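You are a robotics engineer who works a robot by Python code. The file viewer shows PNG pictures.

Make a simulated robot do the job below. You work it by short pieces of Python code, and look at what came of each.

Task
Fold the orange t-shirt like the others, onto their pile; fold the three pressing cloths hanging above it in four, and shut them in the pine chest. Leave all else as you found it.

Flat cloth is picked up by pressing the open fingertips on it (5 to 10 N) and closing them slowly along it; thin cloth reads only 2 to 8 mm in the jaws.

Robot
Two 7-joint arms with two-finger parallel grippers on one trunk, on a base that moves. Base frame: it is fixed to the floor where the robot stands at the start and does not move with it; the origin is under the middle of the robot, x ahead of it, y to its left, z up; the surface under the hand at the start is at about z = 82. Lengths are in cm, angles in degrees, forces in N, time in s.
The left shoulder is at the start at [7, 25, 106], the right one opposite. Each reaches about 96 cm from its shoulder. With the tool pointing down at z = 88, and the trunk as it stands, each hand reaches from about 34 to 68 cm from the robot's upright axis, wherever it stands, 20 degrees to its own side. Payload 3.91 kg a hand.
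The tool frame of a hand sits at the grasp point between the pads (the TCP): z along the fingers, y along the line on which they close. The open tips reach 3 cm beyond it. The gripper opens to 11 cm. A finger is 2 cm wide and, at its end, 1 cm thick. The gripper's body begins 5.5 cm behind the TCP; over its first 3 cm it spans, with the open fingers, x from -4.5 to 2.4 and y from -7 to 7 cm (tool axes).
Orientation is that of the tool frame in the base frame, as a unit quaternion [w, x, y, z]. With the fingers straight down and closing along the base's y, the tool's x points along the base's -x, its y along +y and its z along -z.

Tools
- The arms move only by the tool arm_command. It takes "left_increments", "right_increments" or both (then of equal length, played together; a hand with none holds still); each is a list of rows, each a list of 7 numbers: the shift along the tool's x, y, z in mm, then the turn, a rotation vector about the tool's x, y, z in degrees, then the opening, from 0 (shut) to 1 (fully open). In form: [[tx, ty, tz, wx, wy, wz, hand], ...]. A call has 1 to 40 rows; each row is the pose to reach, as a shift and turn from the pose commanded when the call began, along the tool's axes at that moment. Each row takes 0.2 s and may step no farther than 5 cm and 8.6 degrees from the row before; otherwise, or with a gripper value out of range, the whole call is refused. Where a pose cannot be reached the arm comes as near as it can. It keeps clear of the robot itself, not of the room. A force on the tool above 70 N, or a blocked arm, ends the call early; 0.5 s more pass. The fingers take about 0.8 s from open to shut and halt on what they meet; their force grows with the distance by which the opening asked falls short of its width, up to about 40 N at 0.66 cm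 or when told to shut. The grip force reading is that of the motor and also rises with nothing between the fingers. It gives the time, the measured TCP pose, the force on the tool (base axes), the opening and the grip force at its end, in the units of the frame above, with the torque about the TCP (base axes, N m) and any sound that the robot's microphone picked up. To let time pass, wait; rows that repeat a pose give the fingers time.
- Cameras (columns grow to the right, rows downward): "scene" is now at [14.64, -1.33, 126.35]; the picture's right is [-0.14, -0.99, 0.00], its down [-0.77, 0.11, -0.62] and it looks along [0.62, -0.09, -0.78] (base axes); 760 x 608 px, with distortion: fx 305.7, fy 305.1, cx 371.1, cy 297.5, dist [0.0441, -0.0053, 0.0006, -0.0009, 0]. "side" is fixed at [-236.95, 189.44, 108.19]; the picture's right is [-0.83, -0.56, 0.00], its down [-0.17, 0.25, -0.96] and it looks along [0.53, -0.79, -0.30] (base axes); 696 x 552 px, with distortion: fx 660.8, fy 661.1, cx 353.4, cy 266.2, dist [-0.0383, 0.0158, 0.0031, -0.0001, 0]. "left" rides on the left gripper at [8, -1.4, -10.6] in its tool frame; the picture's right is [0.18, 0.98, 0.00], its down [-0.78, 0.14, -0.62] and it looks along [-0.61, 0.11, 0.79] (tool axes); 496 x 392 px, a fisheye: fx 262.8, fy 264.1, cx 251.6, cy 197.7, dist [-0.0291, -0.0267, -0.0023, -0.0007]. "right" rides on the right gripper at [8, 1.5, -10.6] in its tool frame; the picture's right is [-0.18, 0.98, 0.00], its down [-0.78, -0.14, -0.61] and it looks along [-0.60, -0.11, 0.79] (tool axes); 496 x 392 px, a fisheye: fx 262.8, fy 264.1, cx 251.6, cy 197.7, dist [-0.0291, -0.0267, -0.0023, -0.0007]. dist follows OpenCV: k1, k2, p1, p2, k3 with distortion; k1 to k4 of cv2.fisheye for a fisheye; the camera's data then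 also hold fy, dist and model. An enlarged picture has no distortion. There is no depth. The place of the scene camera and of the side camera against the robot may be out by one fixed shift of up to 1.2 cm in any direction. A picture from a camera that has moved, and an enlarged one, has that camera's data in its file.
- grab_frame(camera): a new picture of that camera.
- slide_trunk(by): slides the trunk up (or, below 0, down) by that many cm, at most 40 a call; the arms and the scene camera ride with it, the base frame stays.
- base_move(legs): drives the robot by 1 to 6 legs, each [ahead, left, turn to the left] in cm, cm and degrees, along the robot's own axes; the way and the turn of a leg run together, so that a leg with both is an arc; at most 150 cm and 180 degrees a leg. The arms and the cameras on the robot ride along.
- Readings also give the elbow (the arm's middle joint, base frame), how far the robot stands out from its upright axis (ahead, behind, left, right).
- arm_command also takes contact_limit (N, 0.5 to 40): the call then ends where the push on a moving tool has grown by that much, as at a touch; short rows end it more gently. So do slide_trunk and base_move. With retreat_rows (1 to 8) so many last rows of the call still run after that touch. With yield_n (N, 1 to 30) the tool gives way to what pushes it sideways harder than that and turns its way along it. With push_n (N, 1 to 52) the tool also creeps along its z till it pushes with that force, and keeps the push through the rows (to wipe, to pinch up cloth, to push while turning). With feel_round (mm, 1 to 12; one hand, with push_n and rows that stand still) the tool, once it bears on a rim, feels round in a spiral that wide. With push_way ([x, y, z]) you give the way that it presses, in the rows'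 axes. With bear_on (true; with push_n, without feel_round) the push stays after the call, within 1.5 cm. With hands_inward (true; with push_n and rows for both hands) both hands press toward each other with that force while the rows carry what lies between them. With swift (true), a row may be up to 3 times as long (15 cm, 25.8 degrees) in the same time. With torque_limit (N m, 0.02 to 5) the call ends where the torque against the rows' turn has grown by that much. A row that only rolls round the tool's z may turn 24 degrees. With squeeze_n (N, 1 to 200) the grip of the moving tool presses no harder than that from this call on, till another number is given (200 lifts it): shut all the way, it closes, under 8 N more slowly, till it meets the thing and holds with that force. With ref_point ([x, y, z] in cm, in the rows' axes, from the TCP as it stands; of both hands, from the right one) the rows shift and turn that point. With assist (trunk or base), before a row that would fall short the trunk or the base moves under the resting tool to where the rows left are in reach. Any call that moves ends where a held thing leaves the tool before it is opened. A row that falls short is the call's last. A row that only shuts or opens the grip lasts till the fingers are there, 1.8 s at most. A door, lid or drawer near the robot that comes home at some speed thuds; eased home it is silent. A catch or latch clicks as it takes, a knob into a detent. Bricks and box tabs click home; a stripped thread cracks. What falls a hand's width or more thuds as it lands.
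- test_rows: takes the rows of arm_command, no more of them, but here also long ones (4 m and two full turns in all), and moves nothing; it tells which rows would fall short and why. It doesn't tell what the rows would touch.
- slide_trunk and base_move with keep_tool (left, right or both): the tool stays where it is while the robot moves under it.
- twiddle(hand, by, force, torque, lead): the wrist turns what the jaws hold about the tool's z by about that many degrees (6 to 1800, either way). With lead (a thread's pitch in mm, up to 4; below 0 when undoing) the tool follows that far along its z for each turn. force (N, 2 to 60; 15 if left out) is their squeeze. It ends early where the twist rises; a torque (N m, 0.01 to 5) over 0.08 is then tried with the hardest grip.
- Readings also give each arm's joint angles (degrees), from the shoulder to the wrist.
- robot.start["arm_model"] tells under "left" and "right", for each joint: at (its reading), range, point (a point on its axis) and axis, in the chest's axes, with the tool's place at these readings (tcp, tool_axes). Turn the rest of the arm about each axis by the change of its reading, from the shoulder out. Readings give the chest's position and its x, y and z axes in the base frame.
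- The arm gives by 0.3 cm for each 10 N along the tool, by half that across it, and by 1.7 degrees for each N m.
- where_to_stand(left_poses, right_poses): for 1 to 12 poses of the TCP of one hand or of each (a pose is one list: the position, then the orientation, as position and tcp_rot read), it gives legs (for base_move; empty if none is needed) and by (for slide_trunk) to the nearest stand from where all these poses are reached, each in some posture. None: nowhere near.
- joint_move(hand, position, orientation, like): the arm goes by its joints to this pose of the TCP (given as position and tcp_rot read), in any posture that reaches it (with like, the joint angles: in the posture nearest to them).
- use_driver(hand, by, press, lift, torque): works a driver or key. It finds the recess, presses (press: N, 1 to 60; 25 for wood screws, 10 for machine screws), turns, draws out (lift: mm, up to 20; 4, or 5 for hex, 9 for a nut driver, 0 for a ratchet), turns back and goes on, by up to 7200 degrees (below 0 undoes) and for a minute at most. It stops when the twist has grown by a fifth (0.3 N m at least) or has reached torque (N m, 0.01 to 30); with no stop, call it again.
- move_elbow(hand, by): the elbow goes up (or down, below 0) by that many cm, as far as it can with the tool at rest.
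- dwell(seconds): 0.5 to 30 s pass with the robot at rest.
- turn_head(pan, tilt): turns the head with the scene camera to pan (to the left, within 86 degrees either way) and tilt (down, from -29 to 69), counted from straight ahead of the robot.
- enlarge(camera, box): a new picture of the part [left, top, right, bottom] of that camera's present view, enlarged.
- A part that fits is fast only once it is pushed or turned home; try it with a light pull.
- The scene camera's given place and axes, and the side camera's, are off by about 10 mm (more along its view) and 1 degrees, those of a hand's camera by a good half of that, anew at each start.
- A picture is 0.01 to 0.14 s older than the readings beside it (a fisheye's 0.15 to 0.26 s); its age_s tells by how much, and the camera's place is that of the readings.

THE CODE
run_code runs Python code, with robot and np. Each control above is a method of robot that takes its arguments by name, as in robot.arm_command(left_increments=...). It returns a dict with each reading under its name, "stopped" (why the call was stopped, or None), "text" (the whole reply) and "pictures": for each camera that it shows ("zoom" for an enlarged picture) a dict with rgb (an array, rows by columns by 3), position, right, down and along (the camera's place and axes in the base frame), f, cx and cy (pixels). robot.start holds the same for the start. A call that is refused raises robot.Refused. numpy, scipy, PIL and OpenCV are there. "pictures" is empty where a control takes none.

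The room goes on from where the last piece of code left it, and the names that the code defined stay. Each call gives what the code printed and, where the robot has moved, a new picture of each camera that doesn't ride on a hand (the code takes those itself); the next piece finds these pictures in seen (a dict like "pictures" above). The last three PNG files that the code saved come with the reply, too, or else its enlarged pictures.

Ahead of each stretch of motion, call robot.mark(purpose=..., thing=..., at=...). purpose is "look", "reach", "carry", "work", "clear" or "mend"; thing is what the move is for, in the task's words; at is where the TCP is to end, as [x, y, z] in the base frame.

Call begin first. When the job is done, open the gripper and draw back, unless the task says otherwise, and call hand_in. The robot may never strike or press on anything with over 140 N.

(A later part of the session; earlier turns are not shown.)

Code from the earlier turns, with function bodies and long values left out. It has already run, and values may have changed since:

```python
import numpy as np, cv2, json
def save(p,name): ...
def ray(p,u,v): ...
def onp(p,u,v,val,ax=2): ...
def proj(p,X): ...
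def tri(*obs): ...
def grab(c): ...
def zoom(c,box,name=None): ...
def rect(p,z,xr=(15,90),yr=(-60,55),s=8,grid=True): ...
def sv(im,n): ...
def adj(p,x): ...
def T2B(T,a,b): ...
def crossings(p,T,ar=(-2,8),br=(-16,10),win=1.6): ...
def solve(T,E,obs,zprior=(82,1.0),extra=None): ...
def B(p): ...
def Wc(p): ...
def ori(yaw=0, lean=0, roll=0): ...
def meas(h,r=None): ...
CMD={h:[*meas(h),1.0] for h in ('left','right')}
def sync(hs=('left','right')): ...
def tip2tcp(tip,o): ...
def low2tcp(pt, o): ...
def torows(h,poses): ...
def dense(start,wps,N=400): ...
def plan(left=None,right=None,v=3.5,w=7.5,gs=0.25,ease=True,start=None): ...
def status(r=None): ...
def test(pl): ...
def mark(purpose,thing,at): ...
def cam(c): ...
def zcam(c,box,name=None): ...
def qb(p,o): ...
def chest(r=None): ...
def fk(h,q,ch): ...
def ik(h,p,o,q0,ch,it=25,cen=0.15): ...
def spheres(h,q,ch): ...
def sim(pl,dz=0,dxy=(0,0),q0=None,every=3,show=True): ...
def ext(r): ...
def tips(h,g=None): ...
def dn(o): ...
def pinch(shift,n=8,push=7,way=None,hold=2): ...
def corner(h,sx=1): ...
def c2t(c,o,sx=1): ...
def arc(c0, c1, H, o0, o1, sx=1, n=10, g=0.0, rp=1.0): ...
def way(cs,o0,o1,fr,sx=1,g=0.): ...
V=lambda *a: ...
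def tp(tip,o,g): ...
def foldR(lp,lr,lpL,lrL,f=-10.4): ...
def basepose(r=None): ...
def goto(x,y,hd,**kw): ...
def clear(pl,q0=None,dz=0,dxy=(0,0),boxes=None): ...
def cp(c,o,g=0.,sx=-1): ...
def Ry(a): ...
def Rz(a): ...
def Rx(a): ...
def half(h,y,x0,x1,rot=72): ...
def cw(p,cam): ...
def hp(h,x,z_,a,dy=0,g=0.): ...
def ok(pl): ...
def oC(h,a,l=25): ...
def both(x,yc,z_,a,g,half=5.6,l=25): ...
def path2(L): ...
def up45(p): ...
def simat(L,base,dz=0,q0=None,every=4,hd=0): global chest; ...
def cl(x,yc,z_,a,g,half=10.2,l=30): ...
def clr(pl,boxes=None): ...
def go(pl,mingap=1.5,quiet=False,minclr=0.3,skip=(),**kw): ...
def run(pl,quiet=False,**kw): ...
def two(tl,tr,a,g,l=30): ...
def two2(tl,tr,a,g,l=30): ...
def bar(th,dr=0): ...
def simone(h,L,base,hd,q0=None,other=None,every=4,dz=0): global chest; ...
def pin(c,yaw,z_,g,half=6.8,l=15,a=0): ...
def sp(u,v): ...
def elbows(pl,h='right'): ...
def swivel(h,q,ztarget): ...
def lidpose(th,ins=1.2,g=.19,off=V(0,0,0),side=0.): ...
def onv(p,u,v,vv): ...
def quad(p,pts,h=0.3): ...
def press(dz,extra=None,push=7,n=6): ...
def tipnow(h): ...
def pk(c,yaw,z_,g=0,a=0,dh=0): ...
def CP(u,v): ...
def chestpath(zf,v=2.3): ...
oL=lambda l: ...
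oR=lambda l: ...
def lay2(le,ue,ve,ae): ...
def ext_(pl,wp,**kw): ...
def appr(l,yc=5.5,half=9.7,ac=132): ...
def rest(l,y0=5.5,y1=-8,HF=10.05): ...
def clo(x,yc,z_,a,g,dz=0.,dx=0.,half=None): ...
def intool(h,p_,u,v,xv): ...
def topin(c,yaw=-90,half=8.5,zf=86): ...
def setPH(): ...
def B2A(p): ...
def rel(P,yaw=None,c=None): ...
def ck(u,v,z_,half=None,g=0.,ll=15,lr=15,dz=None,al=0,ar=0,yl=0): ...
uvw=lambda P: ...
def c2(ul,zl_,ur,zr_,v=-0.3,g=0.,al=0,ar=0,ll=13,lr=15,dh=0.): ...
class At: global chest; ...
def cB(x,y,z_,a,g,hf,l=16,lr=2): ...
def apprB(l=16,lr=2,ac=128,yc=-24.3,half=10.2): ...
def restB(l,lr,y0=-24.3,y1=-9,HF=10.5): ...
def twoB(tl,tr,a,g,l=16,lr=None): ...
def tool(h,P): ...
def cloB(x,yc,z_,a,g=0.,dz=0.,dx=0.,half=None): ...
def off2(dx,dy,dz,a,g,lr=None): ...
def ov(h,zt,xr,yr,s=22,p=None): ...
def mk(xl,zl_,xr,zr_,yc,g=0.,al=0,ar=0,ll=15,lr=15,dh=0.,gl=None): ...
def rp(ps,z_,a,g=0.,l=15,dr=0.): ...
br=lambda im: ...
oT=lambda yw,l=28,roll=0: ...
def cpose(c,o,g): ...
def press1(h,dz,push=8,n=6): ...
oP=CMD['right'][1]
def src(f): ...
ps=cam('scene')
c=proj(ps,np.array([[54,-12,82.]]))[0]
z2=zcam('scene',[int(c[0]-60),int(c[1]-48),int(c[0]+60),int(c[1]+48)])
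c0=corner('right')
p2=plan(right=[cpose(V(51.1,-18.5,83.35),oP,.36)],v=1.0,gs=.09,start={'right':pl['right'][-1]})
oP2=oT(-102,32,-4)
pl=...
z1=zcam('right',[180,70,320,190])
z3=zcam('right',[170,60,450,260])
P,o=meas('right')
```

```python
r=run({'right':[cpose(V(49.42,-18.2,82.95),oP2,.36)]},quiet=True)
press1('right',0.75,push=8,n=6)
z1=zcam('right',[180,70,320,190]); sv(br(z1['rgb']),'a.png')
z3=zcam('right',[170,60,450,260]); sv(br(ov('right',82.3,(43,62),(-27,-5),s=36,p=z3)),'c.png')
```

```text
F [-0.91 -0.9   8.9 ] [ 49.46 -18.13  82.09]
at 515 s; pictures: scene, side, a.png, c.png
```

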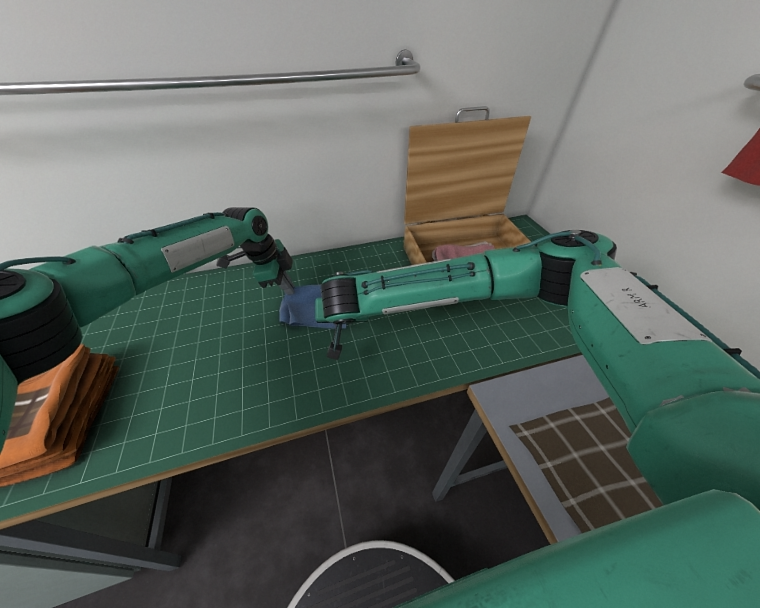

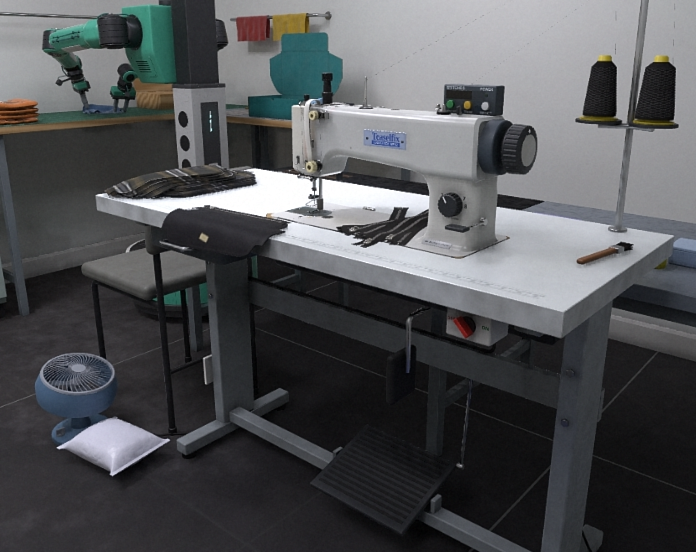

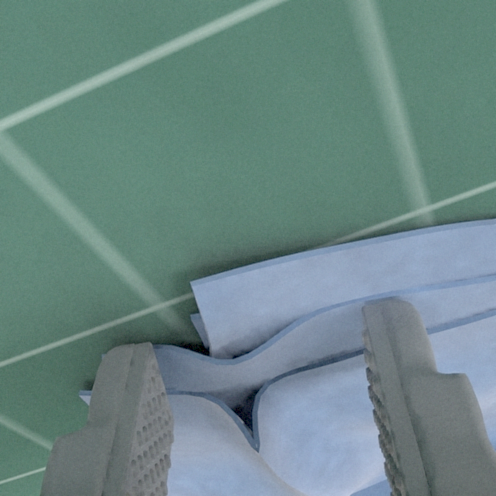

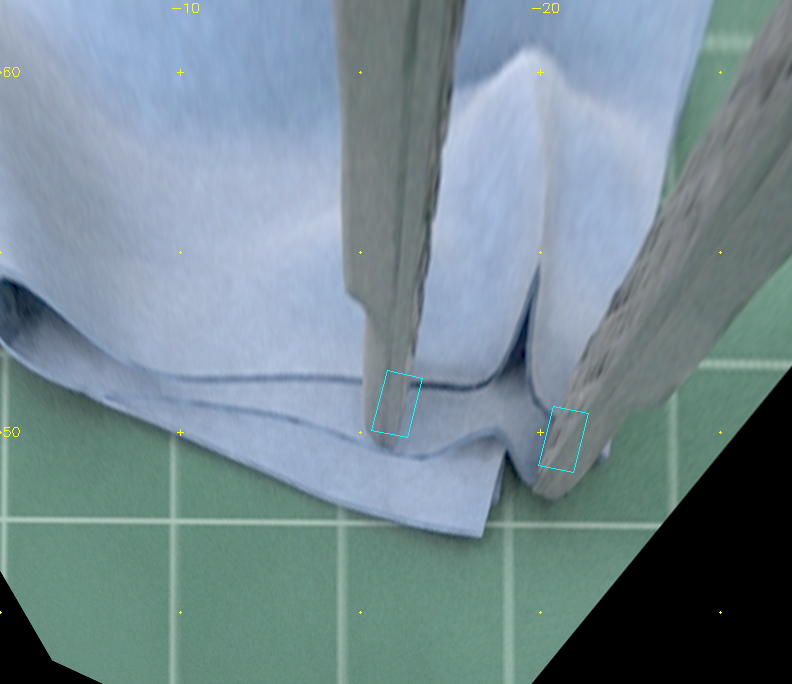

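```python
r=run({'right':[cpose(V(49.45,-18.15,82.85),oP2,.36),cpose(V(49.85,-18.2,82.95),oP2,.36),cpose(V(49.88,-18.2,82.85),oP2,.36)]},quiet=True)
press1('right',0.7,push=8,n=6)
z1=zcam('right',[180,70,320,190]); sv(br(z1['rgb']),'a.png')
z3=zcam('right',[170,60,450,260]); sv(br(ov('right',82.3,(43,62),(-27,-5),s=36,p=z3)),'c.png')
```

```text
F [-0.8  -0.99  7.5 ] [ 49.88 -18.26  82.17]
at 518 s; pictures: scene, side, a.png, c.png
```

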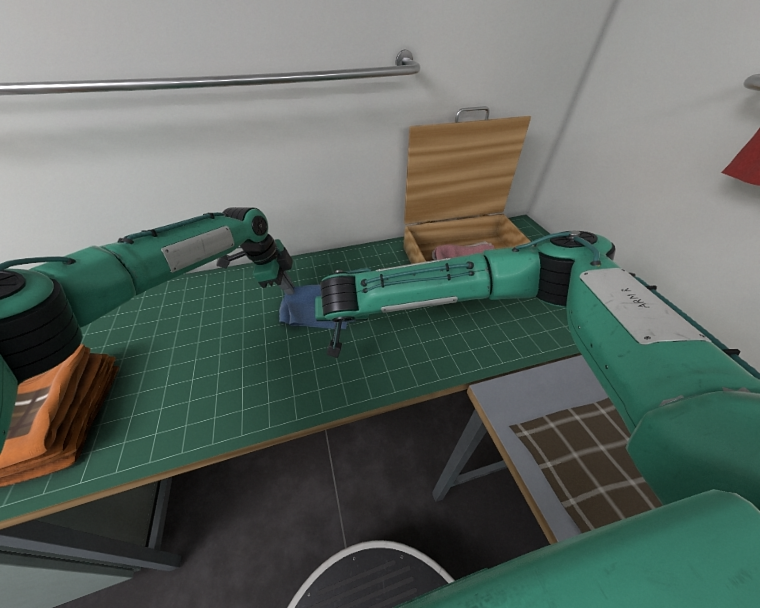

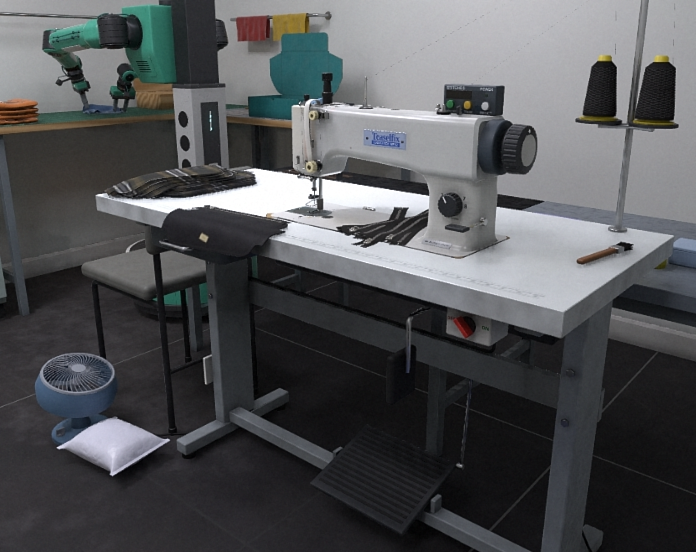

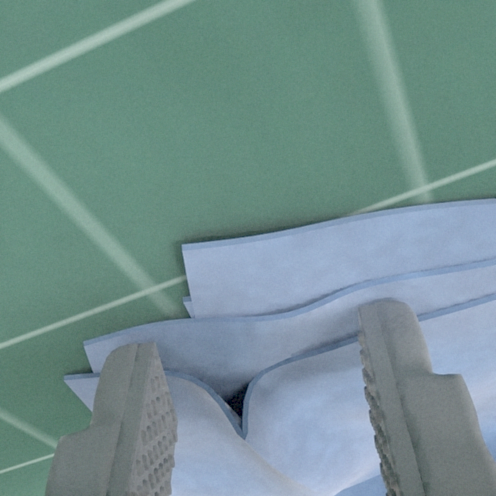

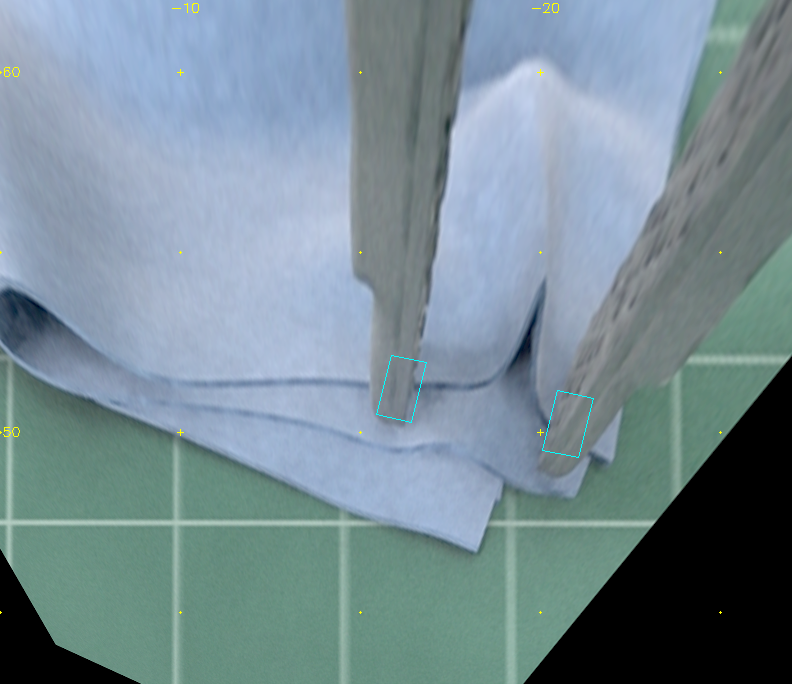

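```python
r=pinch({'right':V(0.0,-0.4,0)},n=10,push=8,hold=2)
print(r['stopped'])
if CMD['right'][2]>0 or r['right_opening']>0.9:
    p,o,g=CMD['right']; r=run({'right':[(p,o,0.)]*2})
c=corner('right'); print(c)
r=run(plan(right=[cpose(V(c[0]+0.2,c[1]+0.5,84.8),oP2,0.)],v=1.0))
z1=zcam('right',[180,70,320,190]); sv(br(z1['rgb']),'a.png')
z3=zcam('right',[170,60,450,260]); sv(br(ov('right',82.3,(43,62),(-27,-2),s=32,p=z3)),'c.png')
```

```text
left p [61.39 -6.48 87.8 ] z [ 0.01 -0.26 -0.96] F [-0.76 -1.39 -0.7 ] open 0.32 gf 39.4 q [  86    8 -104   48  109  -66  -69] elb [ 32.  20. 115.]
right p [ 49.14 -18.66  85.31] z [ 0.53 -0.05 -0.85] F [-0.43  0.26  7.4 ] open 0.29 gf 40.1 q [ 76  30 -97 101  42 -75  94] elb [ 27. -52. 109.]
t 522.2 stopped None
None
[ 49.91 -18.59  82.24]
left p [61.44 -6.44 87.83] z [ 0.01 -0.26 -0.96] F [-0.21 -0.83 -0.5 ] open 0.32 gf 39.6 q [  86    8 -104   48  109  -66  -69] elb [ 32.  20. 115.]
right p [ 49.31 -18.23  87.46] z [ 0.53 -0.05 -0.85] F [-0.13  0.29 -0.7 ] open 0.26 gf 40.0 q [ 77  30 -95 102  44 -77  94] elb [ 27. -52. 110.]
t 523.6 stopped None
at 524 s; pictures: scene, side, a.png, c.png
```

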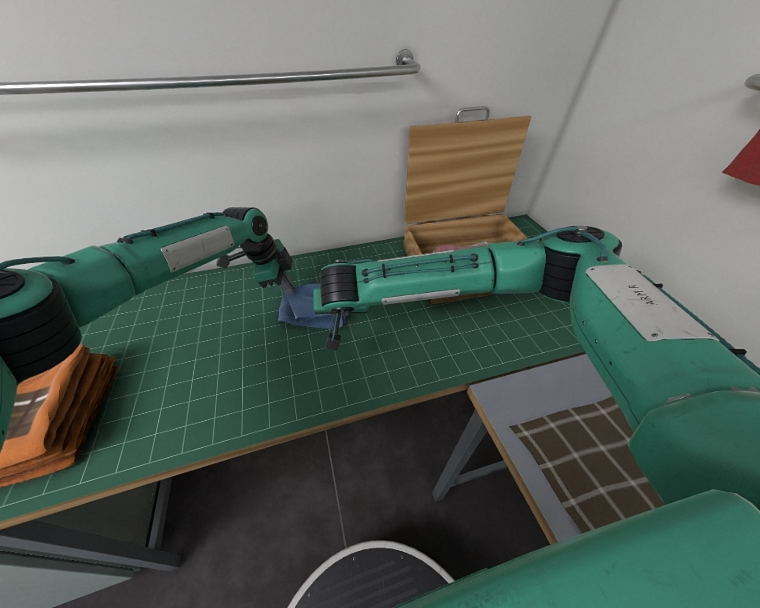

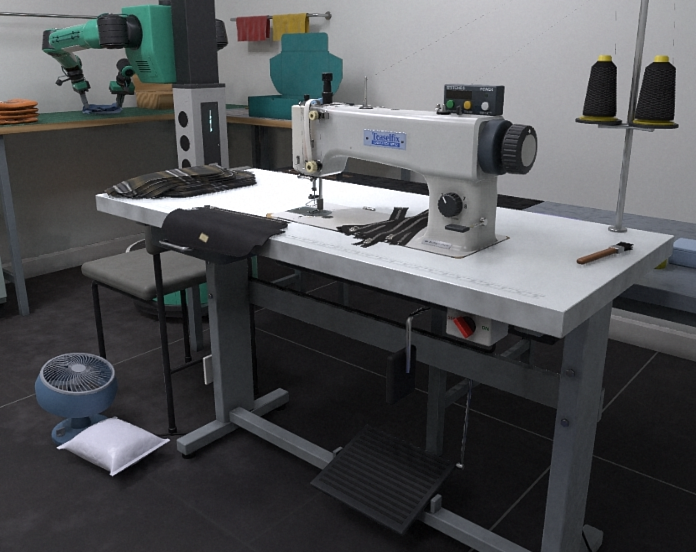

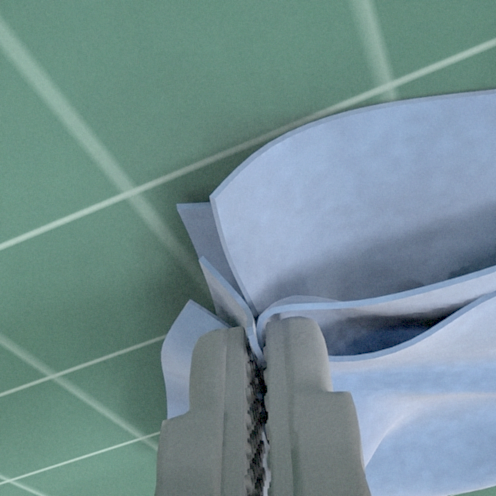

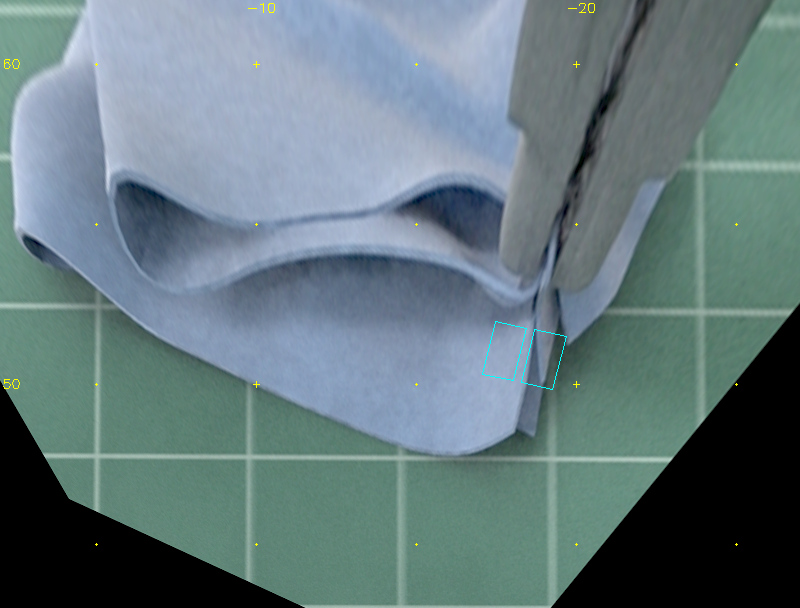

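```python
z1=zcam('right',[215,100,300,185]); sv(br(z1['rgb']),'a.png')
ps=cam('scene'); c=proj(ps,np.array([[53,-13,83.]]))[0]
z2=zcam('scene',[int(c[0]-55),int(c[1]-44),int(c[0]+55),int(c[1]+44)]); sv(br(z2['rgb']),'b.png')
z4=zcam('right',[170,40,470,260]); sv(br(z4['rgb']),'c.png')
```

```text
at 524 s; pictures: a.png, b.png, c.png
```

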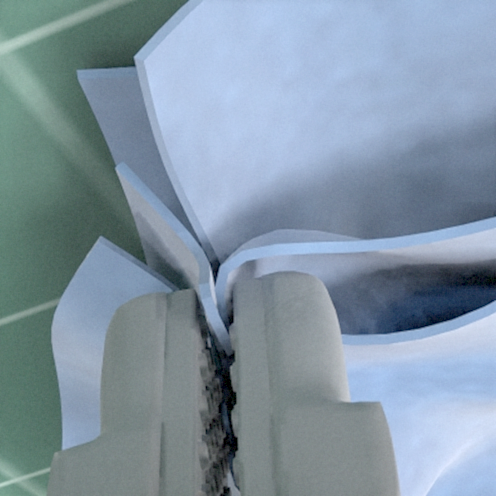

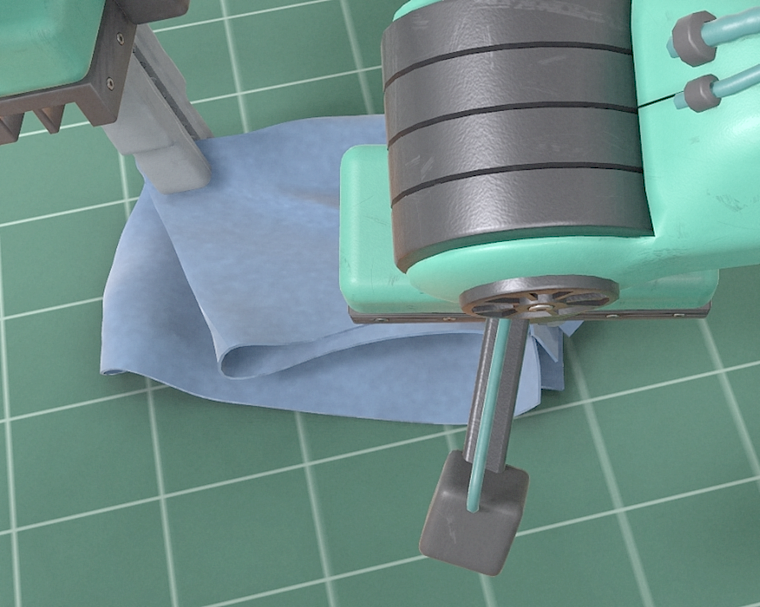

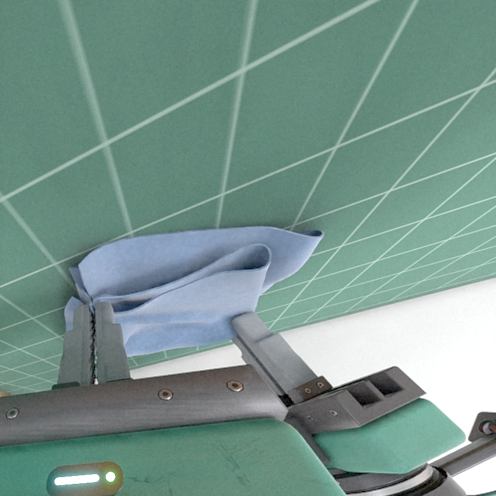

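```python
r=run(plan(right=[cpose(V(50.9,-17.6,87.8),oP2,0.)],v=1.0),squeeze_n=2)
z1=zcam('right',[180,70,340,200]); sv(br(z1['rgb']),'a.png')
z4=zcam('right',[150,30,450,260]); sv(br(z4['rgb']),'c.png')
ps=cam('scene'); c=proj(ps,np.array([[53,-13,83.]]))[0]
z2=zcam('scene',[int(c[0]-55),int(c[1]-44),int(c[0]+55),int(c[1]+44)]); sv(br(z2['rgb']),'b.png')
```

```text
left p [61.42 -6.45 87.83] z [ 0.01 -0.26 -0.96] F [ 0.15 -0.49 -0.6 ] open 0.32 gf 40.4 q [  86    8 -104   48  109  -66  -69] elb [ 32.  20. 115.]
right p [ 50.18 -17.73  90.42] z [ 0.53 -0.05 -0.85] F [-0.39 -0.14 -0.8 ] open 0.35 gf 4.4 q [ 80  29 -94 102  47 -78  92] elb [ 27. -51. 112.]
t 525.4 stopped None
at 526 s; pictures: scene, side, a.png, c.png, b.png
```

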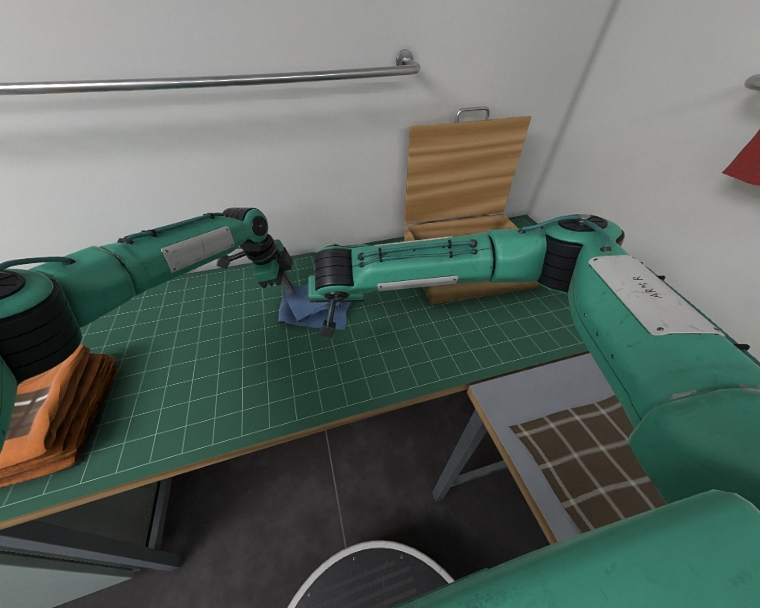

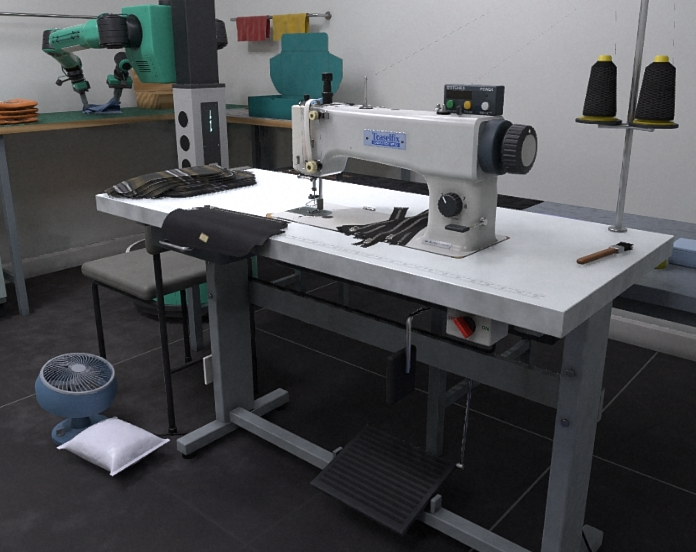

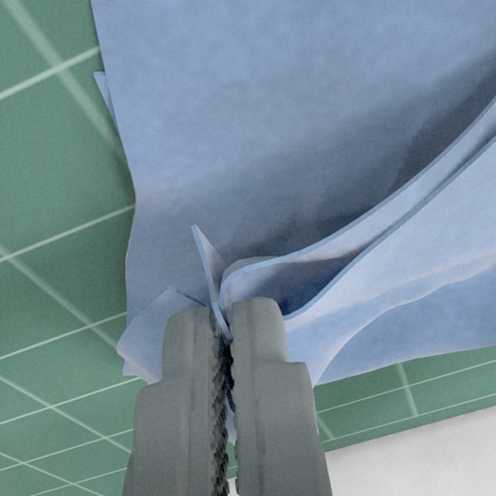

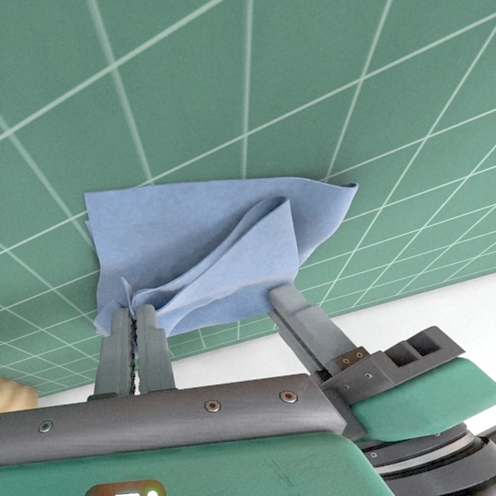

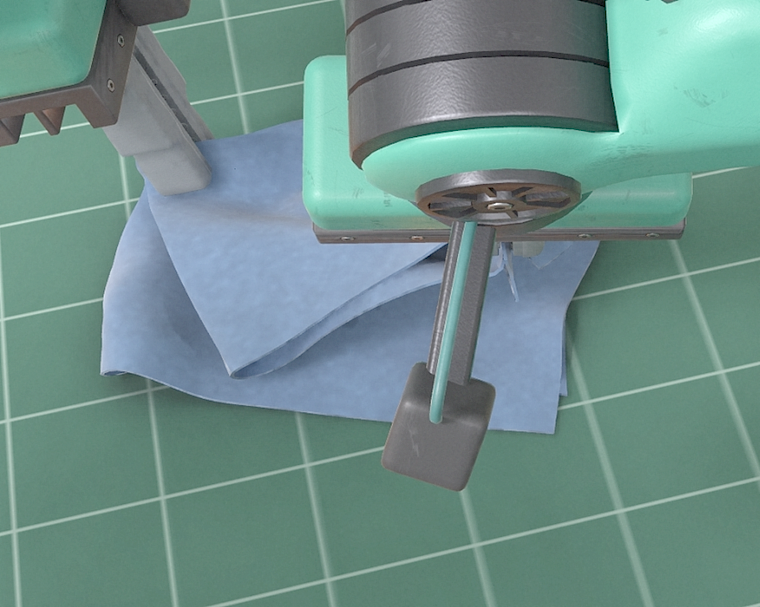

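```python
z4=zcam('right',[170,30,420,230])
a=br(rect(z4,82.2,xr=(42,68),yr=(-28,2),s=26))
b=br(rect(z2,82.2,xr=(42,68),yr=(-28,2),s=26))
sv(np.hstack([a,b]),'a.png')
zl=zcam('left',[80,70,320,260]); sv(br(zl['rgb']),'b.png')
print(corner('right'),tipnow('left'))
```

```text
[ 50.94 -17.67  87.35] [61.45 -7.24 84.94]
at 526 s; pictures: a.png, b.png
```

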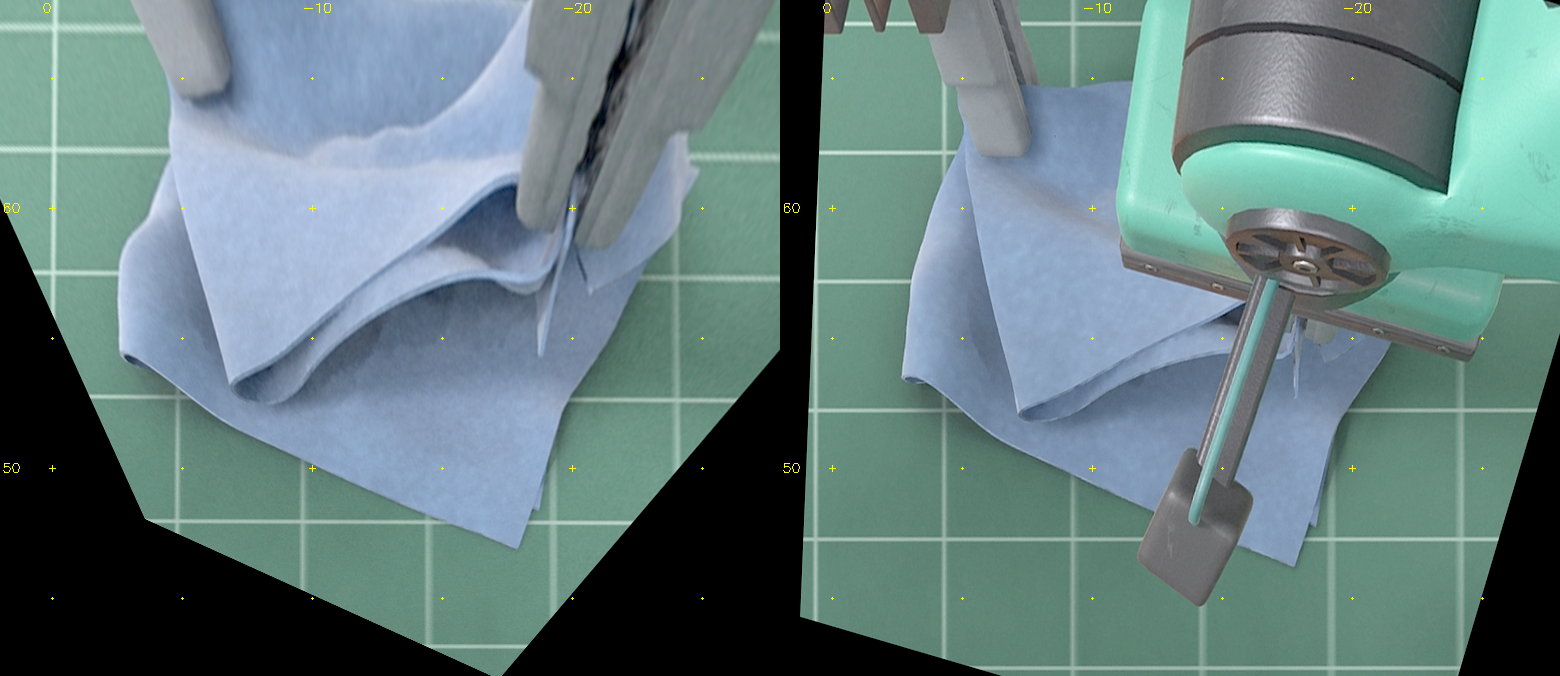

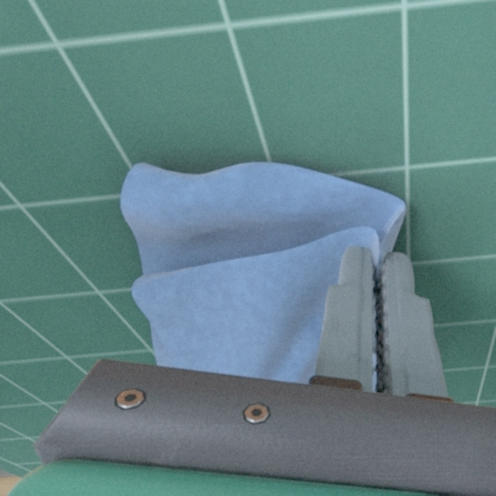

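```python
oP3=oT(-111,32,-4)
mark('mend','blue pressing cloth',cpose(V(48.9,-14.0,84.6),oP3,0)[0])
pl=plan(right=[cpose(V(50.0,-15.8,87.0),oT(-106,32,-4),0.),cpose(V(49.2,-14.5,85.6),oT(-110,32,-4),0.),cpose(V(48.9,-14.0,84.7),oP3,0.)],v=1.0,w=3)
r=go(pl,squeeze_n=200)
z4=zcam('right',[160,60,420,260])
ps=cam('scene'); c=proj(ps,np.array([[53,-13,83.]]))[0]
z2=zcam('scene',[int(c[0]-55),int(c[1]-44),int(c[0]+55),int(c[1]+44)])
a=br(rect(z4,82.2,xr=(42,68),yr=(-28,2),s=26)); b=br(rect(z2,82.2,xr=(42,68),yr=(-28,2),s=26))
sv(np.hstack([a,b]),'a.png'); sv(br(z4['rgb']),'c.png')
zl=zcam('left',[80,70,320,260]); sv(br(zl['rgb']),'b.png')
```

```text
gap 4.2 {('right', 'table'): (3.2, 7, 20)}
left p [61.43 -6.43 87.81] z [ 0.01 -0.26 -0.96] F [ 0.13 -0.29 -0.7 ] open 0.32 gf 40.1 q [  86    8 -104   48  109  -66  -69] elb [ 32.  20. 115.]
right p [ 48.18 -14.    87.26] z [ 0.51 -0.13 -0.85] F [-0.39 -0.14 -0.3 ] open 0.26 gf 39.3 q [ 76  22 -95  99  44 -85 104] elb [ 29. -47. 109.]
t 527.4 stopped None
at 527 s; pictures: scene, side, a.png, c.png, b.png
```

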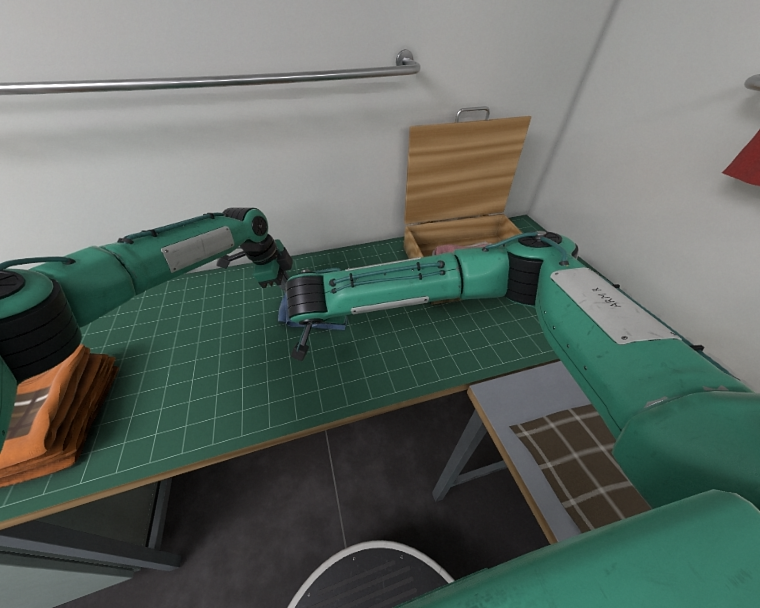

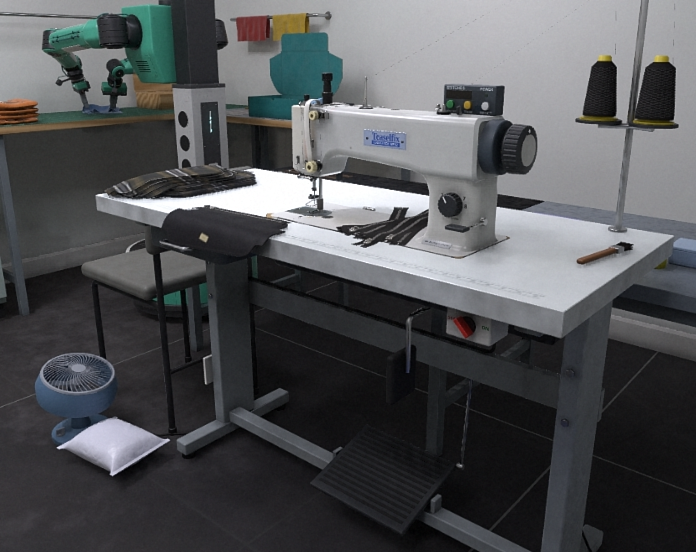

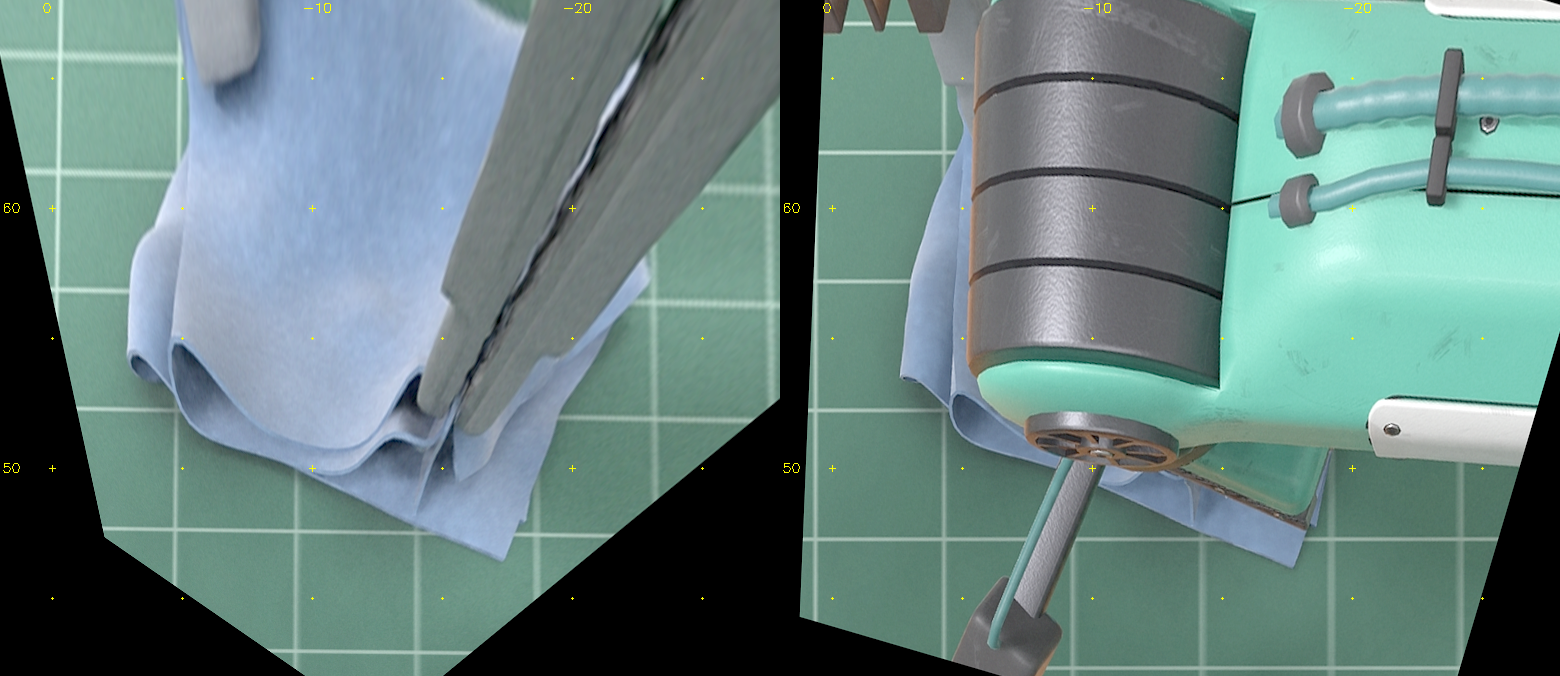

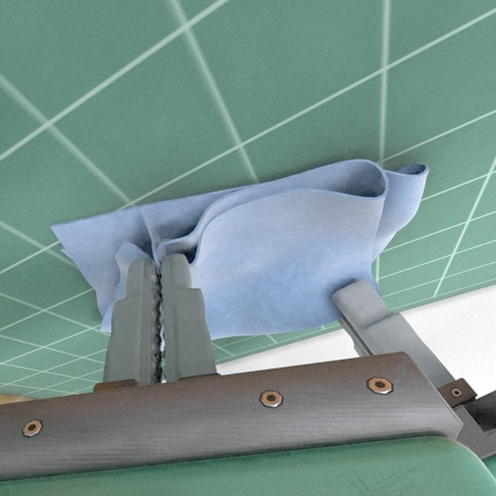

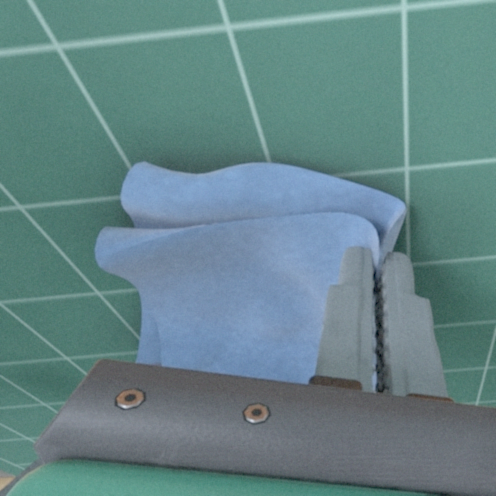

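```python
ry=-oP3.apply([0,1,0]) if oP3.apply([0,1,0])[1]>0 else oP3.apply([0,1,0]); ry[2]=0; ry/=np.linalg.norm(ry); print(ry)
c1=V(48.75,-13.8,84.3)
pl=plan(right=[cpose(c1,oP3,0.)],v=0.6,ease=False)
p2=plan(right=[cpose(c1+ry*2.3+V(0,0,.1),oP3,.42)],v=1.0,gs=.08,start={'right':pl['right'][-1]})
r=run({'right':pl['right']+p2['right']})
z4=zcam('right',[160,60,420,260])
a=br(rect(z4,82.4,xr=(42,68),yr=(-28,2),s=26))
sv(a,'a.png'); sv(br(z4['rgb']),'c.png')
```

```text
[-0.36 -0.93  0.  ]
left p [61.43 -6.43 87.8 ] z [ 0.01 -0.26 -0.96] F [ 0.32 -0.17 -0.8 ] open 0.32 gf 40.7 q [  86    8 -104   48  109  -66  -69] elb [ 32.  20. 115.]
right p [ 47.15 -15.94  86.99] z [ 0.51 -0.13 -0.85] F [-0.52  0.15 -0.3 ] open 4.7 gf 0.1 q [ 76  25 -96 102  43 -85 105] elb [ 28. -49. 109.]
t 529.8 stopped None
at 530 s; pictures: scene, side, a.png, c.png
```

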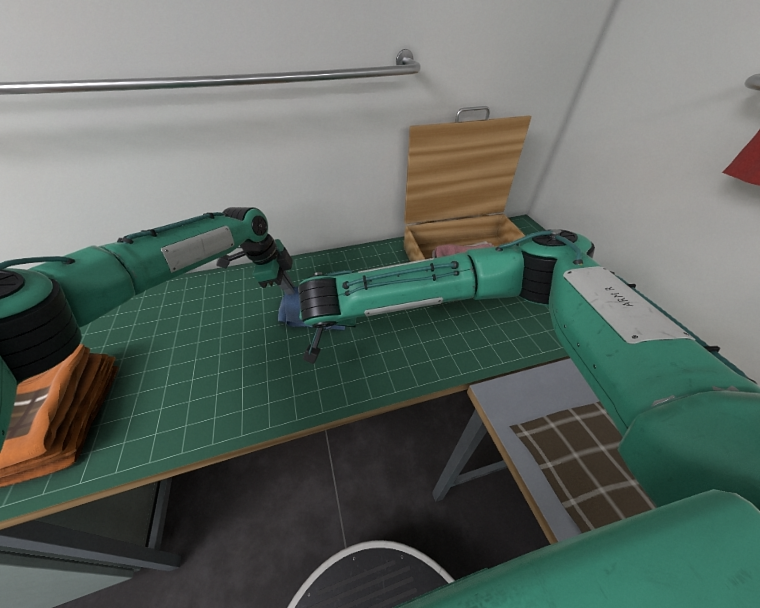

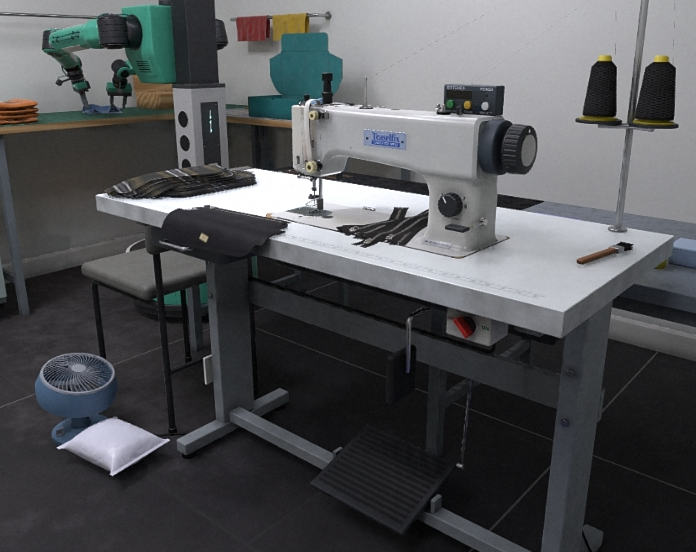

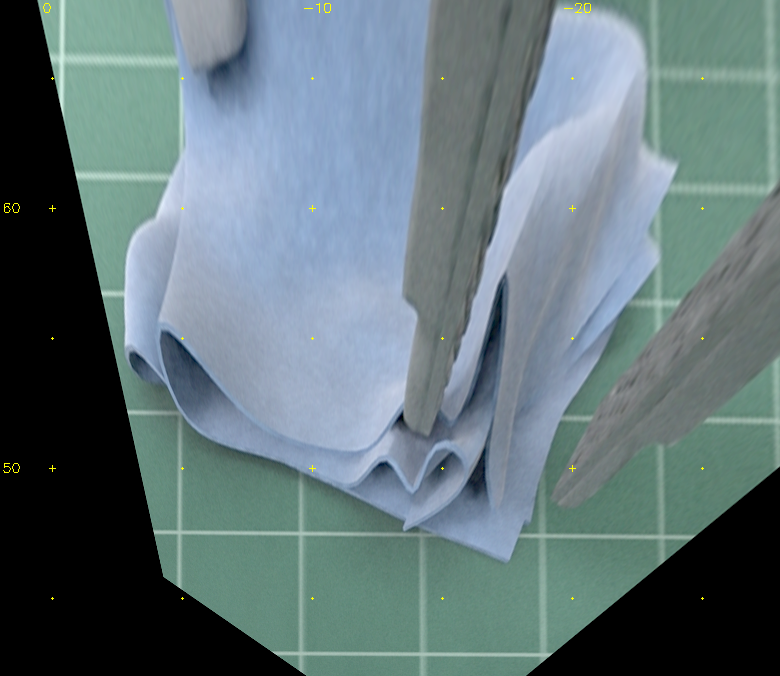

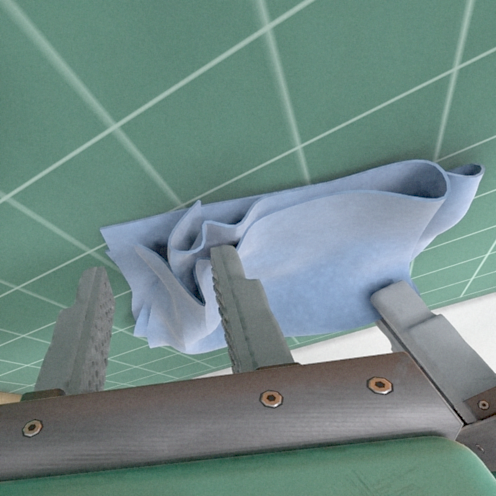

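```python
c=corner('right')
oR=Rz(-20)*oC('right',0,15)
mark('reach','blue pressing cloth',tp(V(58.5,-20.5,89),oR,.5)[0])
pl=plan(right=[cpose(V(c[0]-0.6,c[1]-0.2,86.2),oP3,.42),cpose(V(c[0]+0.8,c[1]-1.0,89.0),oT(-100,29,-3),.42),tp(V(53.5,-19.5,90.5),Rz(-60)*oC('right',0,21),.48),tp(V(58.0,-20.8,89.5),oR,.52)],v=2.5,w=7.5)
r=go(pl)
ps=cam('scene'); c=proj(ps,np.array([[54,-13,83.]]))[0]
z2=zcam('scene',[int(c[0]-55),int(c[1]-44),int(c[0]+55),int(c[1]+44)])
z4=zcam('right',[110,20,390,240])
a=br(ov('right',82.6,(42,68),(-28,2),s=26,p=z4)); b=br(rect(z2,82.6,xr=(42,68),yr=(-28,2),s=26))
sv(np.hstack([a,b]),'a.png'); sv(br(z4['rgb']),'c.png')
```

```text
gap 6.4 {('right', 'table'): (3.5, 0, 20)}
left p [61.44 -6.45 87.8 ] z [ 0.01 -0.26 -0.97] F [-0.08 -0.21 -0.7 ] open 0.32 gf 40.3 q [  86    8 -104   48  109  -66  -69] elb [ 32.  20. 115.]
right p [ 57.81 -21.55  91.93] z [ 0.08  0.24 -0.97] F [0.3  0.03 0.1 ] open 5.6 gf 0.1 q [ 83  28 -90  72  92 -72 -27] elb [ 28. -51. 114.]
t 533.3 stopped None
at 533 s; pictures: scene, side, a.png, c.png
```

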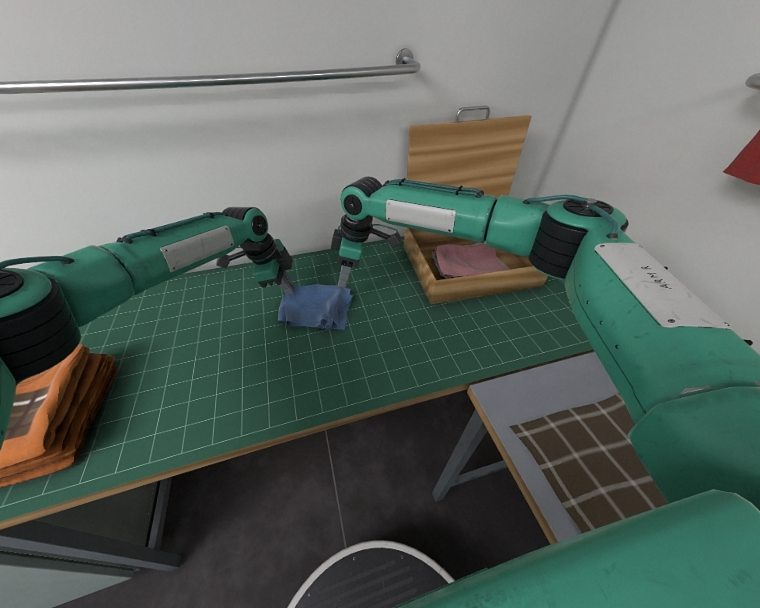

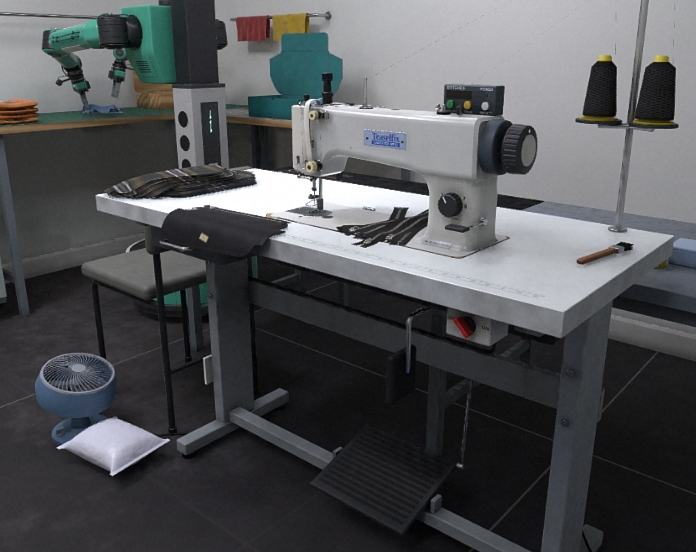

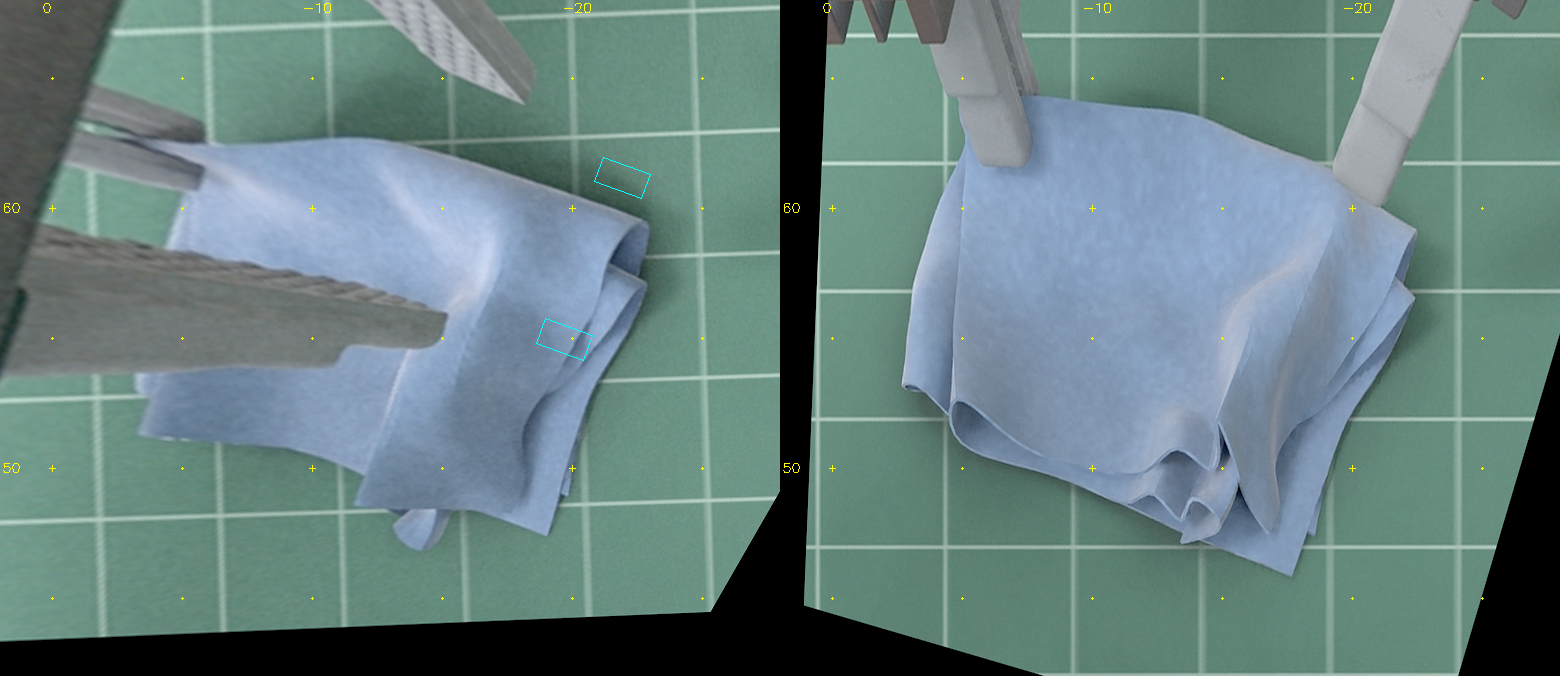

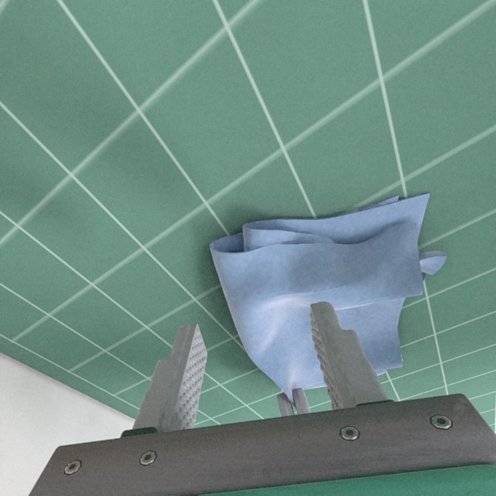

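```python
oR=Rz(-21)*oC('right',-4,15)
mark('reach','blue pressing cloth',tp(V(59.0,-20.1,82.6),oR,.45)[0])
r=go(plan(right=[tp(V(59.0,-20.3,86.5),oR,.47),tp(V(59.0,-20.2,84.4),oR,.46)],v=1.8))
z4=zcam('right',[130,50,370,230])
a=br(ov('right',82.8,(46,66),(-28,-6),s=34,p=z4))
sv(a,'a.png'); sv(br(z4['rgb']),'c.png'); print(tipnow('right'))
```

```text
gap 9.6 {('right', 'table'): (2.5, 4, 20)}
left p [61.43 -6.44 87.81] z [ 0.01 -0.26 -0.97] F [ 0.03 -0.3  -0.8 ] open 0.32 gf 39.6 q [  86    8 -104   48  109  -66  -69] elb [ 32.  20. 115.]
right p [ 58.95 -21.07  86.81] z [ 0.02  0.27 -0.96] F [0.49 0.15 0.4 ] open 5.19 gf 0.2 q [ 80  24 -90  64  95 -70 -31] elb [ 29. -48. 111.]
t 534.6 stopped None
[ 59.03 -20.28  83.92]
at 535 s; pictures: scene, side, a.png, c.png
```

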